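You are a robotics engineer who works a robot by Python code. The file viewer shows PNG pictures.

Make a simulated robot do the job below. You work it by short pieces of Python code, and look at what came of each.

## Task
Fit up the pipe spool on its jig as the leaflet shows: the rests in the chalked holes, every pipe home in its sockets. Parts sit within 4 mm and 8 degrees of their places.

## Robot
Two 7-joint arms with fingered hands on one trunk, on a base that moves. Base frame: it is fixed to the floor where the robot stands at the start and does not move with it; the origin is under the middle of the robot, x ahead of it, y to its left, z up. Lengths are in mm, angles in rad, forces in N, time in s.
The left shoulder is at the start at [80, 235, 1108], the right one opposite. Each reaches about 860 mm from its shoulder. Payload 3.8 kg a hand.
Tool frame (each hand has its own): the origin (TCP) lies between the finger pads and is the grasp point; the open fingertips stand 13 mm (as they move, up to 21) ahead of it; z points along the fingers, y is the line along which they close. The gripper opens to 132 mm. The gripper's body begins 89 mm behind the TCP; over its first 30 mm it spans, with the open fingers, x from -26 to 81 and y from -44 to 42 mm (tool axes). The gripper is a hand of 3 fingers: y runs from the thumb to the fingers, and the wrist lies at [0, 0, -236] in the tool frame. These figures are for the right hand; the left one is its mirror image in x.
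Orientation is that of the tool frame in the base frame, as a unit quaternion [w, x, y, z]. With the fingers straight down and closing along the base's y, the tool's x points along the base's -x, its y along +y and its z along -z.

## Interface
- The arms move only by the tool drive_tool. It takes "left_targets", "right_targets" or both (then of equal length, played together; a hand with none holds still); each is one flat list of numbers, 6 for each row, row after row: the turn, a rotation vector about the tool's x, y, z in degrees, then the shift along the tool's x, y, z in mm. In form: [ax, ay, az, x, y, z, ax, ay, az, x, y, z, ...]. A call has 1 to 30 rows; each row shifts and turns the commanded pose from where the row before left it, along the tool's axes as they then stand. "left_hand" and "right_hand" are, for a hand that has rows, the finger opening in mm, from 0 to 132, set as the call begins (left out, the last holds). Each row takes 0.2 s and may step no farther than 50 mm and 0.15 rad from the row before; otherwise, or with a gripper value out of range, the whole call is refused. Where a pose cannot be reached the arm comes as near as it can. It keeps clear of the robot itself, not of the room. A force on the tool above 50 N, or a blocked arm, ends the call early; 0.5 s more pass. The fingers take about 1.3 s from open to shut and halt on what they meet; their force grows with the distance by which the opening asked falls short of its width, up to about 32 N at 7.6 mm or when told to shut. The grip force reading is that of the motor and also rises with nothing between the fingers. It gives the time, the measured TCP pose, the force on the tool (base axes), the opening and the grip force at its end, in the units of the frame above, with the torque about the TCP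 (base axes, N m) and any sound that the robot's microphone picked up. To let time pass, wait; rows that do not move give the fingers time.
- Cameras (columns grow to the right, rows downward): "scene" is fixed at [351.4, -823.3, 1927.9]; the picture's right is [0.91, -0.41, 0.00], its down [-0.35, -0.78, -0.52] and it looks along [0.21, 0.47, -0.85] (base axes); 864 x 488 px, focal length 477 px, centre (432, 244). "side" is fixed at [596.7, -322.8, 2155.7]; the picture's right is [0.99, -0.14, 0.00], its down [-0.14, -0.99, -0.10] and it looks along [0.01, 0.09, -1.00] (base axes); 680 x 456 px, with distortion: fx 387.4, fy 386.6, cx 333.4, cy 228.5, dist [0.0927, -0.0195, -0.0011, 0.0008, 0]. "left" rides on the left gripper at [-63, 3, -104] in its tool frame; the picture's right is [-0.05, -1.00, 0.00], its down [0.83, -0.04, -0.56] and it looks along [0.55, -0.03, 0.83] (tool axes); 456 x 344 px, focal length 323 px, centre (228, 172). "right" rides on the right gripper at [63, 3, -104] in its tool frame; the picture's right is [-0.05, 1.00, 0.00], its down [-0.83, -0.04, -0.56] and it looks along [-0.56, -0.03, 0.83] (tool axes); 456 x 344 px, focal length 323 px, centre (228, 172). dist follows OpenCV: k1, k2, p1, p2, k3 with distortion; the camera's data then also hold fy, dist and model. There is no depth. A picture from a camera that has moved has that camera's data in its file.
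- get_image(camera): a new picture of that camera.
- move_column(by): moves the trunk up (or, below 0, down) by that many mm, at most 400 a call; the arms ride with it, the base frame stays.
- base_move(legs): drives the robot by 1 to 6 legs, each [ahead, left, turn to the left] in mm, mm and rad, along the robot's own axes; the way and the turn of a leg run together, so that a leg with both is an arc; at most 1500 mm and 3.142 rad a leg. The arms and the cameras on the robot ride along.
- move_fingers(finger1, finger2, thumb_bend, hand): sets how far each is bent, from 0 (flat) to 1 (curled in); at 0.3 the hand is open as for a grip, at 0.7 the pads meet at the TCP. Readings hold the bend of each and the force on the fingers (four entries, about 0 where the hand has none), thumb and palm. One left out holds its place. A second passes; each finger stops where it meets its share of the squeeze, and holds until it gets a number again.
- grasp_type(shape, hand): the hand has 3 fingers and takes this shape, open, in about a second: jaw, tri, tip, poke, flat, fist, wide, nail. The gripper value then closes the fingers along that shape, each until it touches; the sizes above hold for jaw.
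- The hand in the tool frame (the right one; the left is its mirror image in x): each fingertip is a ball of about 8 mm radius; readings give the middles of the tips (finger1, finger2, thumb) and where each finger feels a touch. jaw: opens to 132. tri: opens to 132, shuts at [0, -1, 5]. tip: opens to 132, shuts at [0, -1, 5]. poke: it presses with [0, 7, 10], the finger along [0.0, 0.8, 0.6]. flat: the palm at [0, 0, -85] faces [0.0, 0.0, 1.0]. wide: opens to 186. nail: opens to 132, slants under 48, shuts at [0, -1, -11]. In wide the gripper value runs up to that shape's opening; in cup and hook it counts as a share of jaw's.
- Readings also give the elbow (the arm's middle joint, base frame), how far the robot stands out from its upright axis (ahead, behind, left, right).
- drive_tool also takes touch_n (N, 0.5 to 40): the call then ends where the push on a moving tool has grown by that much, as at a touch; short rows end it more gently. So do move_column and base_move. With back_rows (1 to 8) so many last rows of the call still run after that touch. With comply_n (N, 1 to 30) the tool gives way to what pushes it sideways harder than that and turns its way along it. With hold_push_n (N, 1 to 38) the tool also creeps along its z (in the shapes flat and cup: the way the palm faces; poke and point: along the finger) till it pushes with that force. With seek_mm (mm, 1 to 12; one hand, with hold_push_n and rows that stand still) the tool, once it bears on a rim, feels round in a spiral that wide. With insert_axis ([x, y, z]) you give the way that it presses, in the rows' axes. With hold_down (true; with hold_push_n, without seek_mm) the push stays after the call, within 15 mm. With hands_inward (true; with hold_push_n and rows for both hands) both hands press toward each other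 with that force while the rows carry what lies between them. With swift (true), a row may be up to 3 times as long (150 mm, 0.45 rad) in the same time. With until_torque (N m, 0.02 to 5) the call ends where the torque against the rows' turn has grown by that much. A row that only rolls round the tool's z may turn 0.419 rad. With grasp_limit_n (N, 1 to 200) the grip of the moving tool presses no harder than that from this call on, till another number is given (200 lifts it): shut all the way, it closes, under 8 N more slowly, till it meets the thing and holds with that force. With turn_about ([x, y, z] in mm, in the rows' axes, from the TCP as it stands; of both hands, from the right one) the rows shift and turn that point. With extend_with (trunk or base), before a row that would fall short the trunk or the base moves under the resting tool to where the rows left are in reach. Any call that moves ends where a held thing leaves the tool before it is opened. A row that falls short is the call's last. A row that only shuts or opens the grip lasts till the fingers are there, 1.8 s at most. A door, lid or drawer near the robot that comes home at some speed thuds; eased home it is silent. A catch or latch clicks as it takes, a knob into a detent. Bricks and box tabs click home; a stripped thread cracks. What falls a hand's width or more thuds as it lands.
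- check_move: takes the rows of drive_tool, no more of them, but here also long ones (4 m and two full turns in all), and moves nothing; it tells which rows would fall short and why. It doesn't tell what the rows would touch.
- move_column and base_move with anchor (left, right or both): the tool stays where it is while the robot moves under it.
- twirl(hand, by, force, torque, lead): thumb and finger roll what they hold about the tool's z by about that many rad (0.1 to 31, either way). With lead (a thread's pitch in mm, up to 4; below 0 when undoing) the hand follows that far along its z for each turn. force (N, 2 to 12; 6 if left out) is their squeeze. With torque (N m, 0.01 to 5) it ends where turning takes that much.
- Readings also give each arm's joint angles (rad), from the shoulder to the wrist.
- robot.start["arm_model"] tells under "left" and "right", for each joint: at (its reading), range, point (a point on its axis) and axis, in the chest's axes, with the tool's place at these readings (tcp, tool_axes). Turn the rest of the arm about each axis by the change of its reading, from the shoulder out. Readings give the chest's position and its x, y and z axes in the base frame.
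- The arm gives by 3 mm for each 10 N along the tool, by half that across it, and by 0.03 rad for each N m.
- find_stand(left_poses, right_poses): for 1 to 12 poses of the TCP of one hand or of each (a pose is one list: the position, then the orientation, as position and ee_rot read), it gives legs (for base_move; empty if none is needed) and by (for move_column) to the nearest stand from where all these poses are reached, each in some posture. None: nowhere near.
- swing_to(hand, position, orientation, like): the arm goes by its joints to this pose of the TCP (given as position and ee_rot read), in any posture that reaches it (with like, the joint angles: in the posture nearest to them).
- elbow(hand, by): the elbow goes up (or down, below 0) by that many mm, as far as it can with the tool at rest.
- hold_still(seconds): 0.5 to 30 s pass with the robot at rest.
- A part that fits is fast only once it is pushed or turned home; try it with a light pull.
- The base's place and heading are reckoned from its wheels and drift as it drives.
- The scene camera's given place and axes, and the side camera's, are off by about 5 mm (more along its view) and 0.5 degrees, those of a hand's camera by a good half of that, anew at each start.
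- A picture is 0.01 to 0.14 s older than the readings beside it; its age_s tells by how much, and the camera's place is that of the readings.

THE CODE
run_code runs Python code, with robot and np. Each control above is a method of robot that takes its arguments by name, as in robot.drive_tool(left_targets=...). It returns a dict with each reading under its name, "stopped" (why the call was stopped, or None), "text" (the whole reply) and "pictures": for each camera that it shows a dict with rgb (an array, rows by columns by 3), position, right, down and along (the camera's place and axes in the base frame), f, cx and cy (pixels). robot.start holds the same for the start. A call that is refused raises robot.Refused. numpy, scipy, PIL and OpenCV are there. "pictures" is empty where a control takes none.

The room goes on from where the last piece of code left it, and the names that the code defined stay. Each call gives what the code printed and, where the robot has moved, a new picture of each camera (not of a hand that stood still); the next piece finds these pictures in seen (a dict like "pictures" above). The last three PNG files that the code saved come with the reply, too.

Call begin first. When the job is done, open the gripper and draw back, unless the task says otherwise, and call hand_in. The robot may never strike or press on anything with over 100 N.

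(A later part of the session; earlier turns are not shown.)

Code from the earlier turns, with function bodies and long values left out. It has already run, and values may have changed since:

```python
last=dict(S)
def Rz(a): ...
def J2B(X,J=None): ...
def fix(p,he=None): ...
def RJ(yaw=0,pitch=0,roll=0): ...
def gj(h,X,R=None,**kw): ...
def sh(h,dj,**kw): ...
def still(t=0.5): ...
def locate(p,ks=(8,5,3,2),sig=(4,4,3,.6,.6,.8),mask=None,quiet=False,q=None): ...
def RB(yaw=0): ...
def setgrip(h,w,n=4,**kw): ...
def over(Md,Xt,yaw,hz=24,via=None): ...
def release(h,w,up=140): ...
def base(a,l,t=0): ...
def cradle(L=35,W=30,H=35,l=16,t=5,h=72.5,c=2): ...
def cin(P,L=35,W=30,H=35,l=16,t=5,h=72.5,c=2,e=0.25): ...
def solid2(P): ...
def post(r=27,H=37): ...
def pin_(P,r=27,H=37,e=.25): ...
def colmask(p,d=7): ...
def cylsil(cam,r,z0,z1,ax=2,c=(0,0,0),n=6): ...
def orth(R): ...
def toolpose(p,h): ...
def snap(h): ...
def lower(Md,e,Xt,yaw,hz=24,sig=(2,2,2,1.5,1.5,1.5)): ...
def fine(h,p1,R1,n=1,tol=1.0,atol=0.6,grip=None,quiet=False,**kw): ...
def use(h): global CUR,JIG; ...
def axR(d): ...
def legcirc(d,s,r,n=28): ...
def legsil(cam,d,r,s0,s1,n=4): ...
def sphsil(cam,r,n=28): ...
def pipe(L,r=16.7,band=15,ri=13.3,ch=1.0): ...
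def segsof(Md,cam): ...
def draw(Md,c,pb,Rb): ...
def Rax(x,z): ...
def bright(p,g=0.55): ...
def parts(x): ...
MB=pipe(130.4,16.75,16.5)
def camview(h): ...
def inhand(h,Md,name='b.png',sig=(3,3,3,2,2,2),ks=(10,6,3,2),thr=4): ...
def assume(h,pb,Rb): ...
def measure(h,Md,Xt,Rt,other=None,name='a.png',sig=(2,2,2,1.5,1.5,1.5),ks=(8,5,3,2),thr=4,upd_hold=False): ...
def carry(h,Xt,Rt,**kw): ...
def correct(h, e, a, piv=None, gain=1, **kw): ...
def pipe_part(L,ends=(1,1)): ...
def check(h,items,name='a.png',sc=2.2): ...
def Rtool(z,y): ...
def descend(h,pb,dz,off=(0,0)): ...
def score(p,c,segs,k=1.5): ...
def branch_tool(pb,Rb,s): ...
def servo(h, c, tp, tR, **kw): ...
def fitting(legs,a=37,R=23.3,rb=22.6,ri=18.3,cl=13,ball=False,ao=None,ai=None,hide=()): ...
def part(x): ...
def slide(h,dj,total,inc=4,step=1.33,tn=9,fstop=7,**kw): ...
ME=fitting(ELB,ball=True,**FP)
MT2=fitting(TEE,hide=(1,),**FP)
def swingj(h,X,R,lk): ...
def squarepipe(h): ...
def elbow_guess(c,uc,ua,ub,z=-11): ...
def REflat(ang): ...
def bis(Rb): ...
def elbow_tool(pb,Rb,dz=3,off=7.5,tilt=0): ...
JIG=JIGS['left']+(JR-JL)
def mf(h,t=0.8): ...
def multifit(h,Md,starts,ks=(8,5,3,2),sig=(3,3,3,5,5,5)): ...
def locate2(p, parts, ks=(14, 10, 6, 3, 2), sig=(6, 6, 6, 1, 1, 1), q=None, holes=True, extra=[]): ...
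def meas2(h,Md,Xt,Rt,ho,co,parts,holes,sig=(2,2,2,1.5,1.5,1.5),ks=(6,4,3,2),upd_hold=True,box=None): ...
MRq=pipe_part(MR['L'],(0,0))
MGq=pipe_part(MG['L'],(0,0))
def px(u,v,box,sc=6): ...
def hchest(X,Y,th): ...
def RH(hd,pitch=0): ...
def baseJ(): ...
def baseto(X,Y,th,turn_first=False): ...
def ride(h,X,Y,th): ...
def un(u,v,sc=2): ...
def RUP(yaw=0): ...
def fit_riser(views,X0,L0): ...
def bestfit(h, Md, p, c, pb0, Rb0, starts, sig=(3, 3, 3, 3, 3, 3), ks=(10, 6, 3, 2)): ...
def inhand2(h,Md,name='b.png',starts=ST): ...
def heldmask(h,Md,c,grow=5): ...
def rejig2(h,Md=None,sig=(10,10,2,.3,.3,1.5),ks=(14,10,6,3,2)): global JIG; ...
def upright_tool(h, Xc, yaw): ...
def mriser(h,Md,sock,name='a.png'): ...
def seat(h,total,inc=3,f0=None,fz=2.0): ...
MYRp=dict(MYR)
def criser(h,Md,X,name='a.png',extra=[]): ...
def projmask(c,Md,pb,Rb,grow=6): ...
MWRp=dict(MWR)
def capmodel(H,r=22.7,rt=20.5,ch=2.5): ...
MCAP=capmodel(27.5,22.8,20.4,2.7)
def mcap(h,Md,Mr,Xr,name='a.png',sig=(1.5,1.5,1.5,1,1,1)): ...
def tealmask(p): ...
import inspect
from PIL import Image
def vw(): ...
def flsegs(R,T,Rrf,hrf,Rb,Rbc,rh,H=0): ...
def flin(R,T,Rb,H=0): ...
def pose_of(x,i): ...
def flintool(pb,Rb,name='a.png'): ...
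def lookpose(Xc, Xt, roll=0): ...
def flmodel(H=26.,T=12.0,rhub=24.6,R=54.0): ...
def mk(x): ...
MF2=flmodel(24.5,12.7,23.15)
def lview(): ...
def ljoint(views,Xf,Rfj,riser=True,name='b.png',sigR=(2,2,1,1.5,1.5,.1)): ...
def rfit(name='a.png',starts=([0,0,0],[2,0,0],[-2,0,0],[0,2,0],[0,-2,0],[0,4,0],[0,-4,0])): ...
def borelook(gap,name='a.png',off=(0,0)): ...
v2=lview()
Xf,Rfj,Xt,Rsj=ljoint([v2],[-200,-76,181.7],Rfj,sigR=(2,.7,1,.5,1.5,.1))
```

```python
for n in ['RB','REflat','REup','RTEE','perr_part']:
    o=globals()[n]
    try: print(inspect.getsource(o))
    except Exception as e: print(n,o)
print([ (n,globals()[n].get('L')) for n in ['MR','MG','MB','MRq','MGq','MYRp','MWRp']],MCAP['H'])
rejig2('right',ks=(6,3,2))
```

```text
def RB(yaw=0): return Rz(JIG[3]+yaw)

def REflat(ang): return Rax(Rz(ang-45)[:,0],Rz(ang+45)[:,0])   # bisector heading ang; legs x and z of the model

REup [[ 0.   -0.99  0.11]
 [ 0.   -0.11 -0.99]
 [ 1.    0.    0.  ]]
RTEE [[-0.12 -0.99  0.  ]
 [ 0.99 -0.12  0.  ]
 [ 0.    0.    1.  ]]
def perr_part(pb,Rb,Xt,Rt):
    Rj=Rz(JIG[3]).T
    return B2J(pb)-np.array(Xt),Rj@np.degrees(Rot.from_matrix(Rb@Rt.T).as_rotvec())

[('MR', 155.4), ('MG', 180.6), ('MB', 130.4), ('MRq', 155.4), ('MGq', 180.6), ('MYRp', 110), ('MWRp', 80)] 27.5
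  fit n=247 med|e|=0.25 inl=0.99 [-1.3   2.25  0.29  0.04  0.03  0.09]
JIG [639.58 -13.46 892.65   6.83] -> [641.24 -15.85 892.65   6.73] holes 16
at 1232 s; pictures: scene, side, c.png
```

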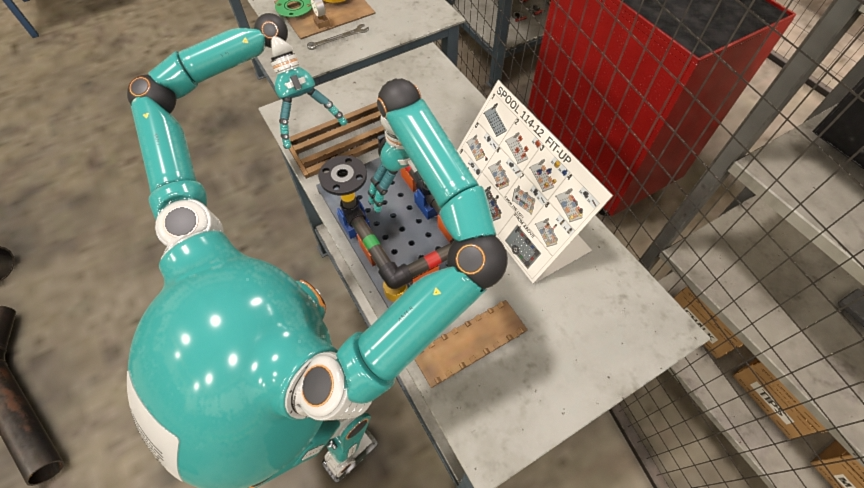

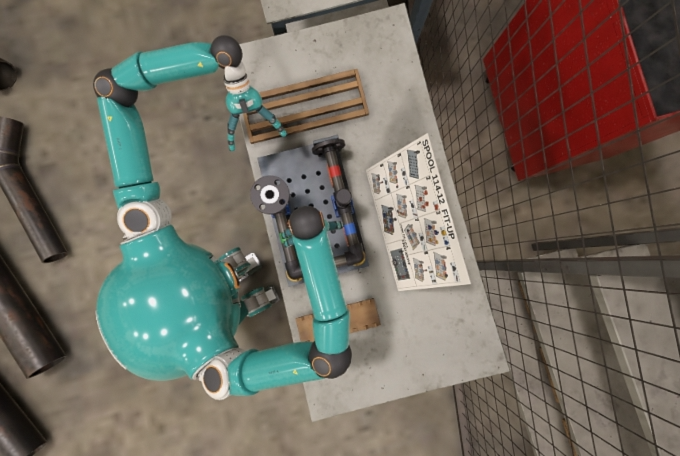

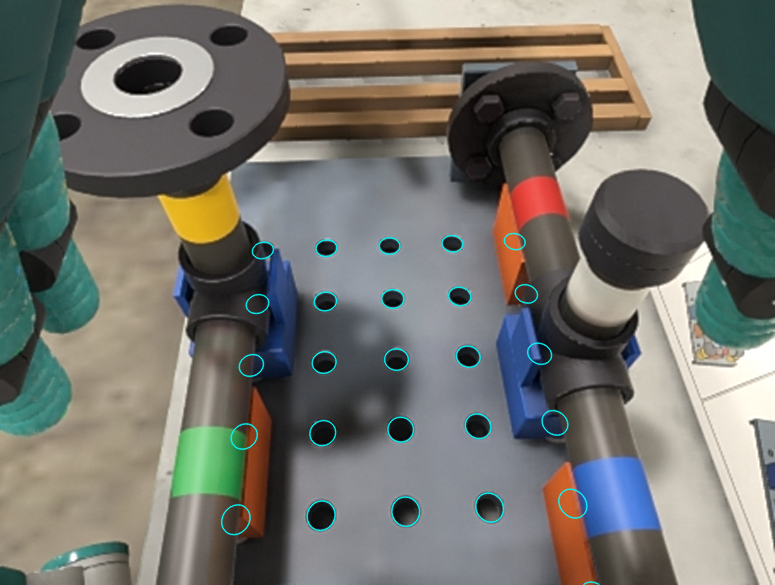

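```python
RE3=Rax([0,0,1],[0,-1,0]);RT=RB(90)
I1=[('red1',MRq,[0,-25,62],RB(90)),('tee',MT2,[0,-125,62],RT),('blue',MB,[0,-212.5,62],RB(90)),('green',MGq,[-200,-187.5,62],RB(90)),('elbow3',ME,[-200,-75,62],RE3),
    ('yellow',MYRp,[-200,-75,139.5],RUP()),('white',MWRp,[0,-125,124.5],RUP()),('cap',MCAP,[0,-125,150.3],RUP()),('flange',MF2,[-200,-75,181.8],RUP(45))]
o1=check('right',I1,'a.png',3)
gj('right',[-100,-350,200],RJ(90),step=25)
I2=[('blue',MB,[0,-212.5,62],RB(90)),('elbow1',ME,[0,-300,62],REflat(135)),('red2',MRq,[-100,-300,62],RB(0)),('elbow2',ME,[-200,-300,62],REflat(45)),('green',MGq,[-200,-187.5,62],RB(90))]
o2=check('right',I2,'b.png',3)
```

```text
red1 off [ 0.06 -0.03 -0.02] deg [ 0.32 -0.   -0.3 ]
   tee off [ 0.25 -0.09  0.04] deg [ 0.64 -1.09  0.36]
   blue off [-0.16 -0.08 -0.27] deg [-0.32 -0.   -0.04]
   green off [ 0.07 -0.85 -0.08] deg [-0.08 -0.    0.21]
   elbow3 off [-0.55  0.03 -0.03] deg [-0.38  0.12  0.74]
   yellow off [-0.12 -0.52 -0.12] deg [-0.04 -0.1  -0.  ]
   white off [0.23 0.12 0.1 ] deg [ 0.22 -0.22  0.  ]
   cap off [-0.43 -0.28 -0.12] deg [ 0.12 -0.39 -0.  ]
   flange off [-0.04  0.18 -0.13] deg [ 0.29 -0.09  0.04]
   holes 16
right t=1233.7 J [-100.83 -349.64  197.85] z [0.001, 0.001, -1.0] y [-1.0, -0.007, -0.001] Fj [0.  0.  0.1] Tj [-0.02  0.    0.  ] w 131.6 gf 0.0 stop: None
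   blue off [ 0.01 -0.   -0.31] deg [-0.68 -0.   -0.68]
   elbow1 off [ 0.85 -0.55 -0.22] deg [ 0.16 -0.1   0.  ]
   red2 off [ 0.89 -0.7  -0.21] deg [-0.    0.18 -0.11]
   elbow2 off [ 0.86 -0.7  -0.05] deg [-0.04 -0.91 -0.15]
   green off [ 0.35 -1.08 -0.05] deg [-0.15 -0.    0.24]
   holes 19
at 1234 s; pictures: scene, right, side, a.png, b.png
```

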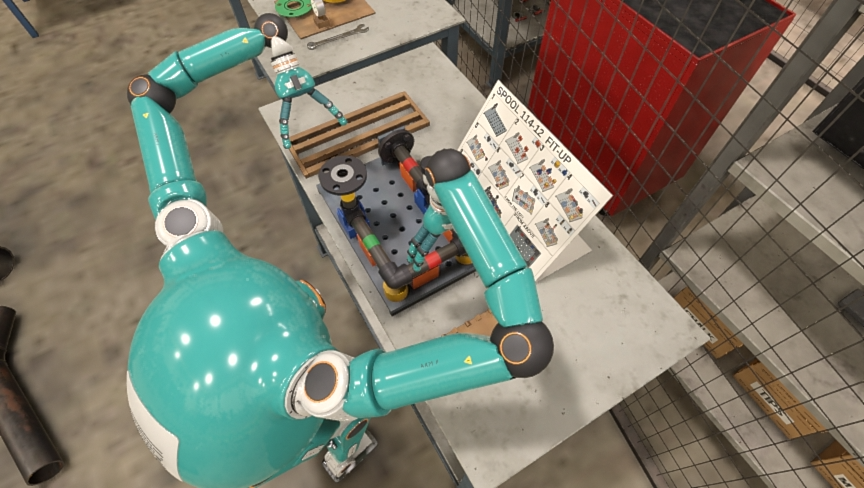

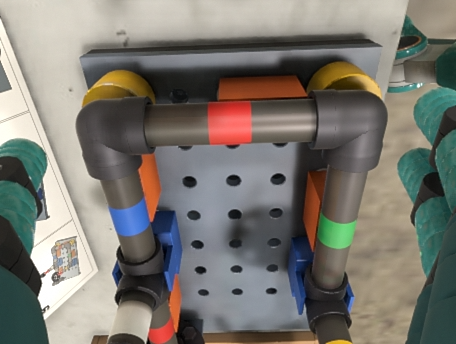

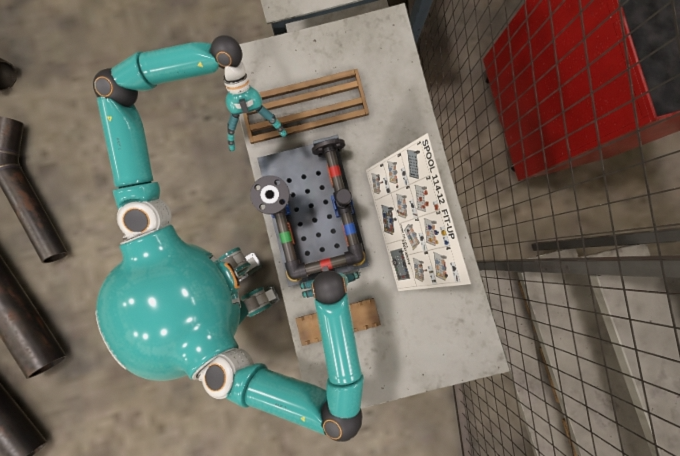

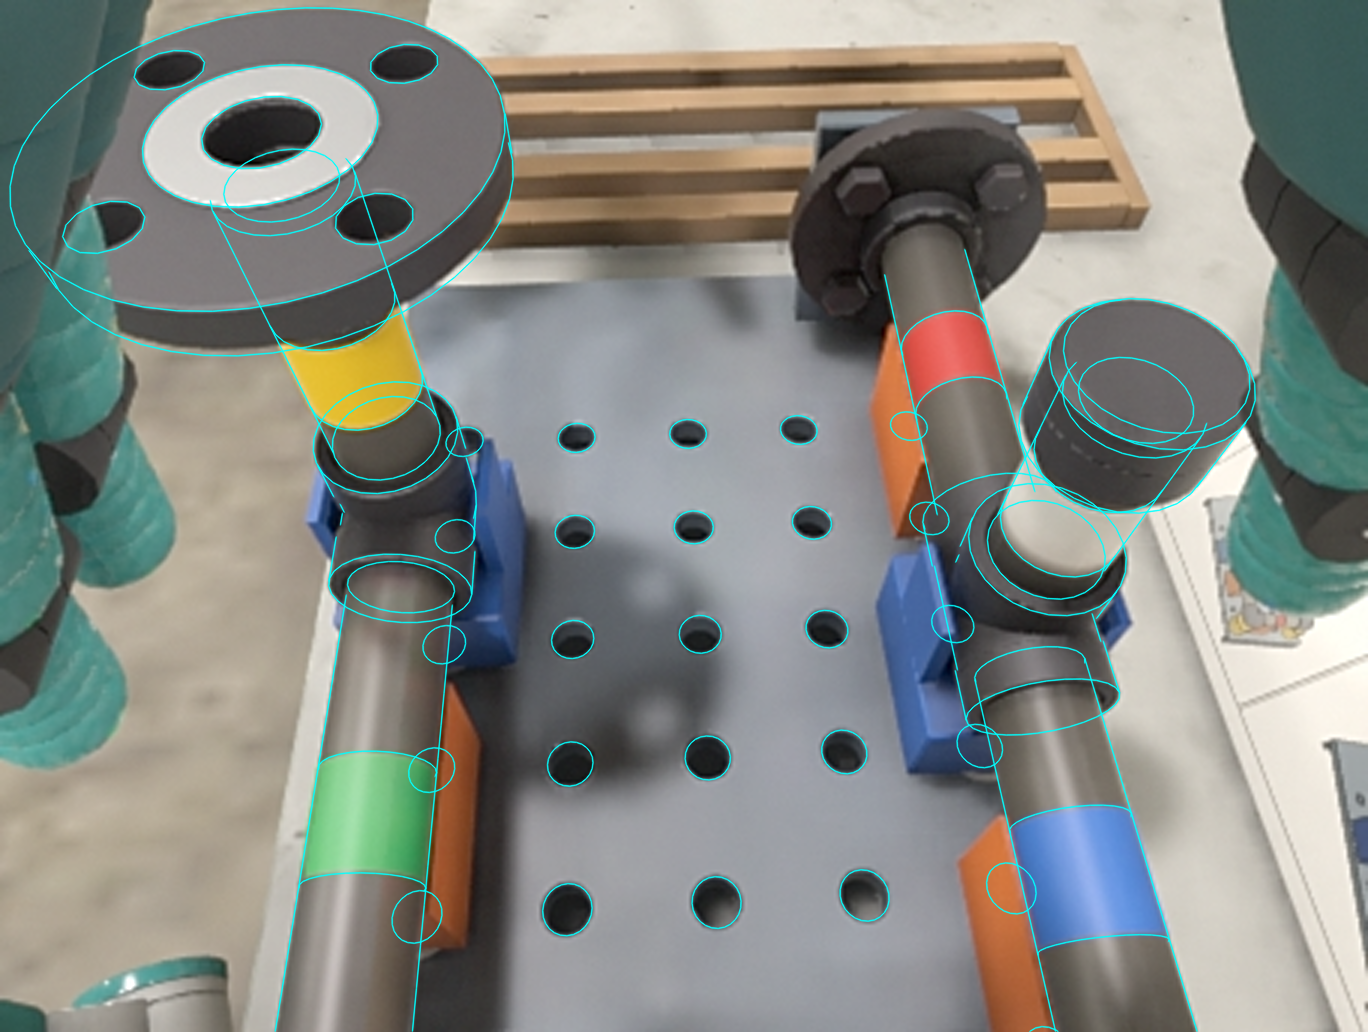

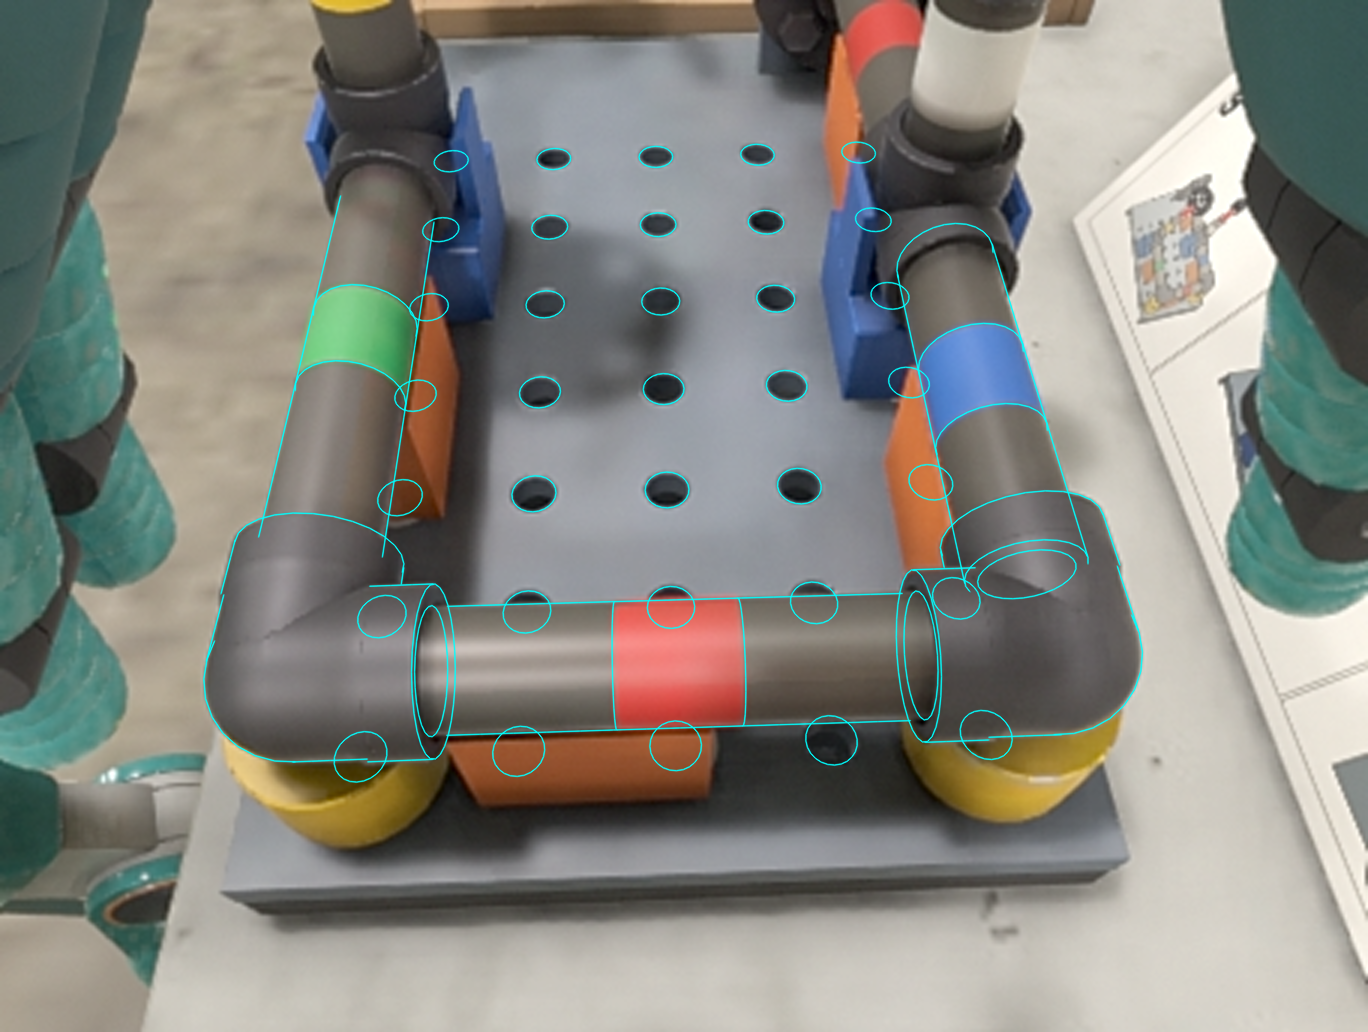

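```python
gj('right',[-30,-385,170],RJ(40),step=25)
gj('right',[60,-370,110],RJ(0),step=20);still()
p=snap('right');Image.fromarray(np.rot90(p['rgb'],2)).resize((456*3,344*3),Image.LANCZOS).save('a.png')
```

```text
right t=1235.9 J [ -29.02 -384.5   171.25] z [-0.002, 0.001, -1.0] y [-0.637, 0.771, 0.003] Fj [ 0.6 -0.1 -0.4] Tj [-0.01  0.03 -0.03] w 131.7 gf 0.0 stop: None
right t=1237.6 J [  60.03 -370.54  110.95] z [0.002, -0.002, -1.0] y [-0.007, 1.0, -0.002] Fj [-1.6  0.5  0.3] Tj [-0.01  0.01 -0.03] w 131.7 gf 0.1 stop: None
at 1238 s; pictures: scene, right, side, a.png
```

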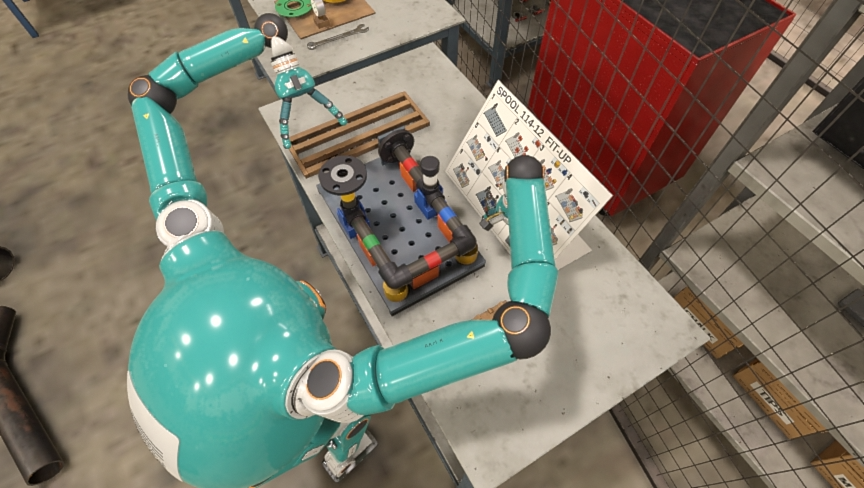

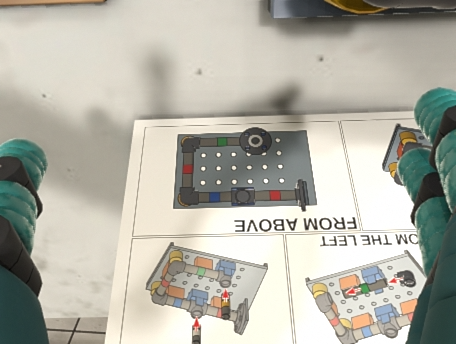

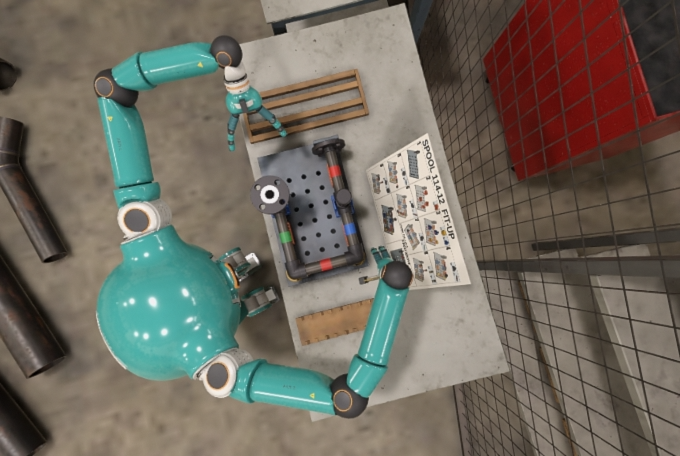

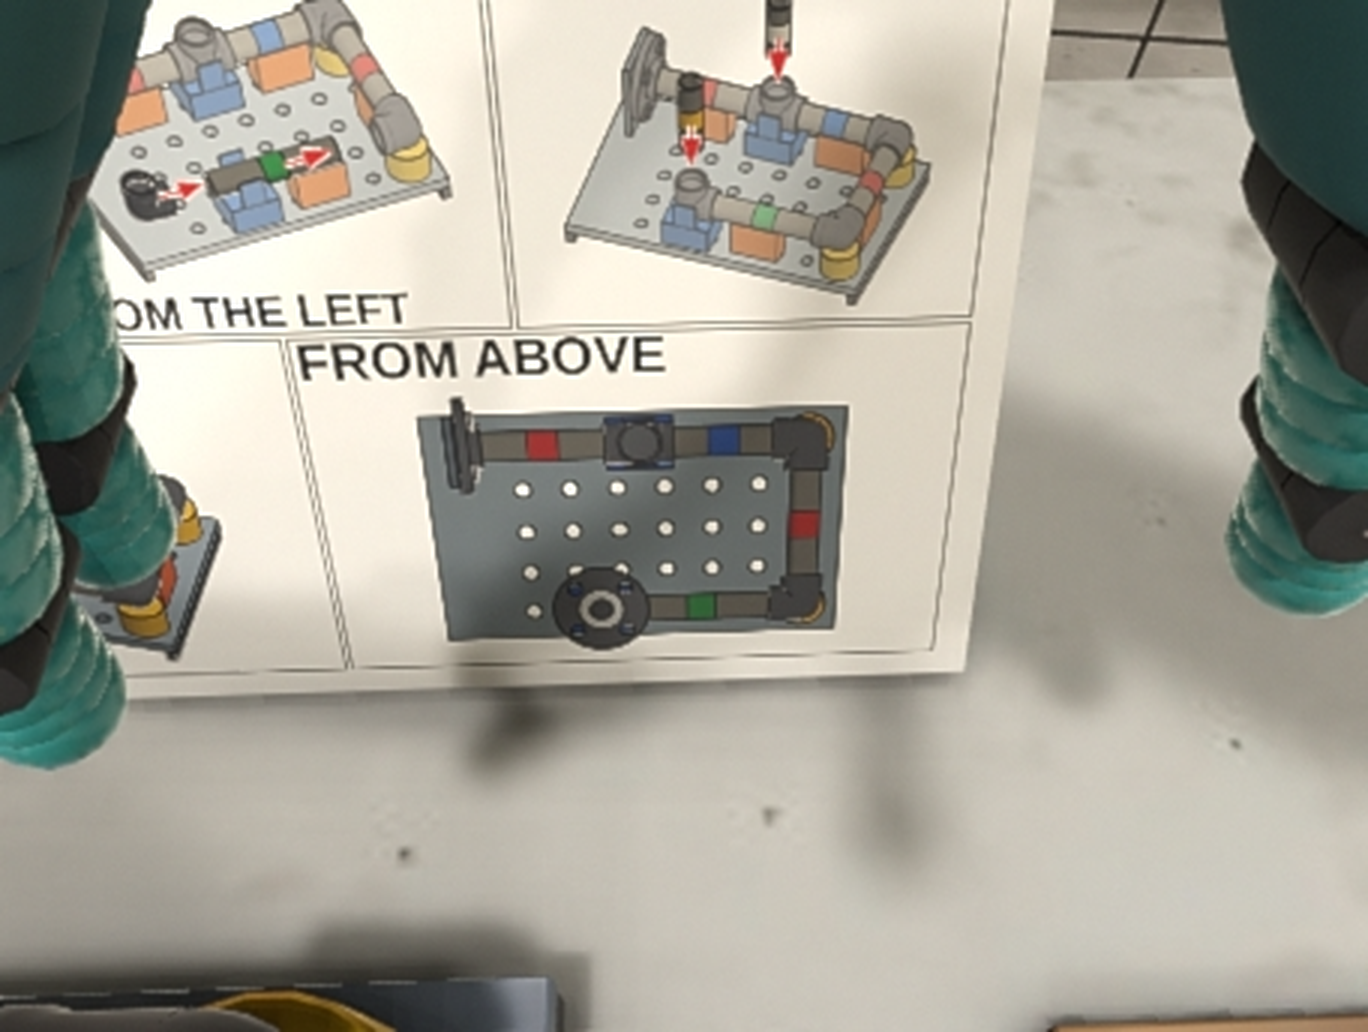

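```python
gj('right',[20,-440,170],RJ(0),step=25)
gj('right',[-60,-570,200],RJ(20),step=25)
use('left')
X,R=lookpose(np.array([-190,300,290.]),(-150,-100,110))
gj('left',X,R,step=20)
still(15)
p=snap('left');c=locate(p,quiet=True,mask=projmask(fix(p),MYRp,J2B([-200,-75.5,139.5]),RUP()));p['mask']=tealmask(p)
ljoint([(p,c)],[-200,-75,181.8],Rz(JIG[3]).T@RUP(45),sigR=(2,.7,1,.5,1.5,.1))
use('right')
for cam in ['scene']:
    q=robot.get_image(camera=cam)['pictures'][cam]
    Image.fromarray(q['rgb']).resize((q['rgb'].shape[1]*2,q['rgb'].shape[0]*2),Image.LANCZOS).save('a.png')
```

```text
right t=1239.3 J [  19.04 -438.9   169.65] z [-0.004, 0.002, -1.0] y [0.001, 1.0, 0.002] Fj [ 0.4  0.5 -0.3] Tj [ 0.    0.   -0.03] w 131.7 gf 0.0 stop: None
right t=1241.2 J [ -59.27 -569.12  199.15] z [0.008, 0.003, -1.0] y [-0.34, 0.94, 0.0] Fj [-0.4  0.1  0.6] Tj [0.   0.03 0.01] w 131.7 gf 0.1 stop: None
left t=1242.9 J [-176.56  190.99  237.4 ] z [0.054, -0.532, -0.845] y [-0.995, -0.098, -0.002] Fj [ 0.4 -0.2  0.2] Tj [0. 0. 0.] w 131.8 gf 0.0 stop: None
  fit n=388 med|e|=0.46 inl=0.88 [ 0.19 -0.77 -0.06 -0.34 -0.1   0.02]
  fit n=97 med|e|=0.26 inl=0.96 [ 0.02 -0.02 -0.06  0.   -0.12  0.  ]
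  mouth [-199.8   -77.3   181.73] lean [-0.11 -0.51  0.  ] | riser top [-200.42  -75.52  194.33] foot [-199.26  -75.61   84.33] lean [-0.05 -0.6   0.  ] holes [21]
at 1258 s; pictures: scene, right, left, side, b.png, a.png
```

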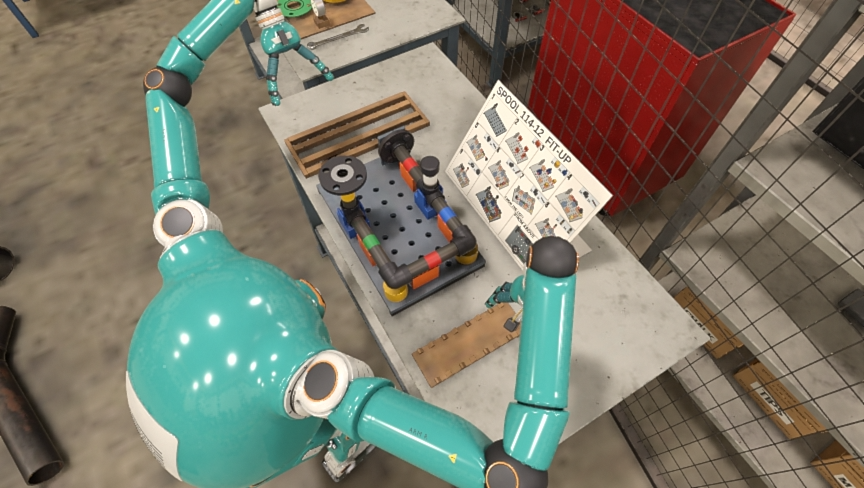

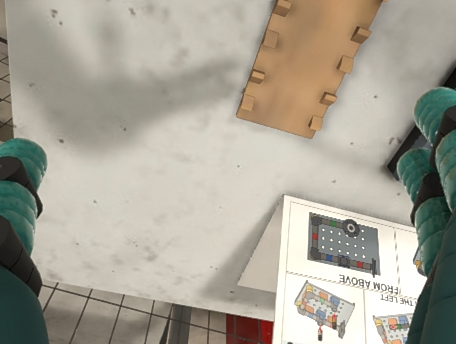

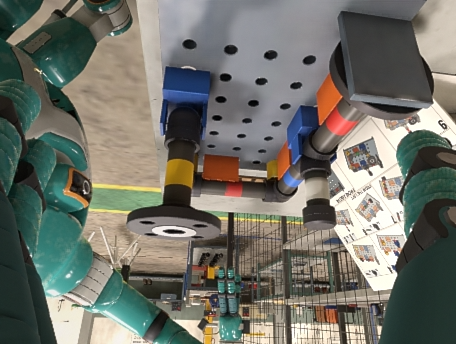

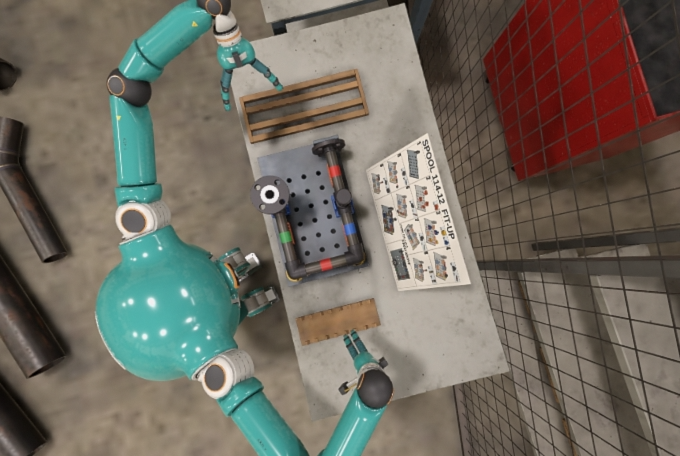

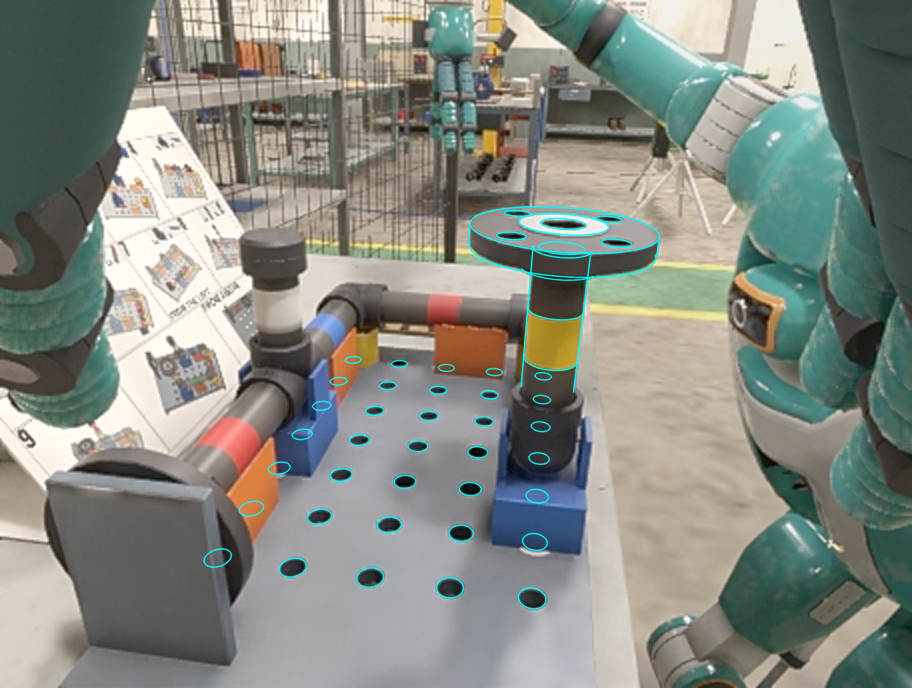

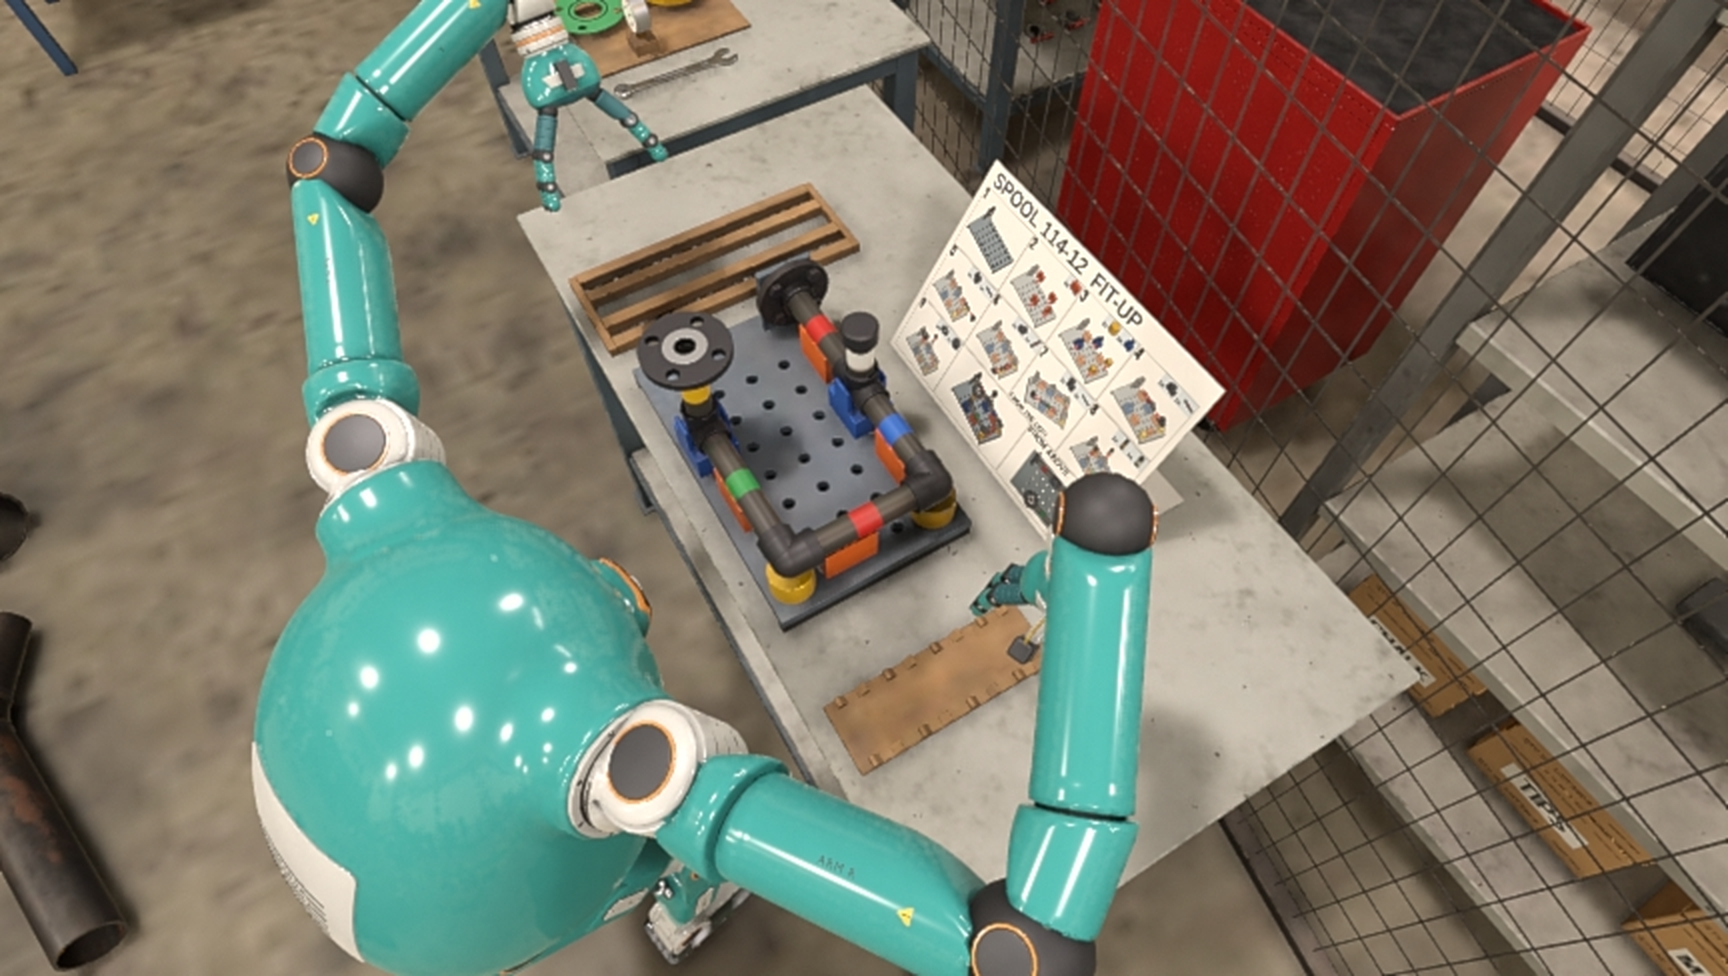

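Request:
hand_in()

```text
Handed in.
```

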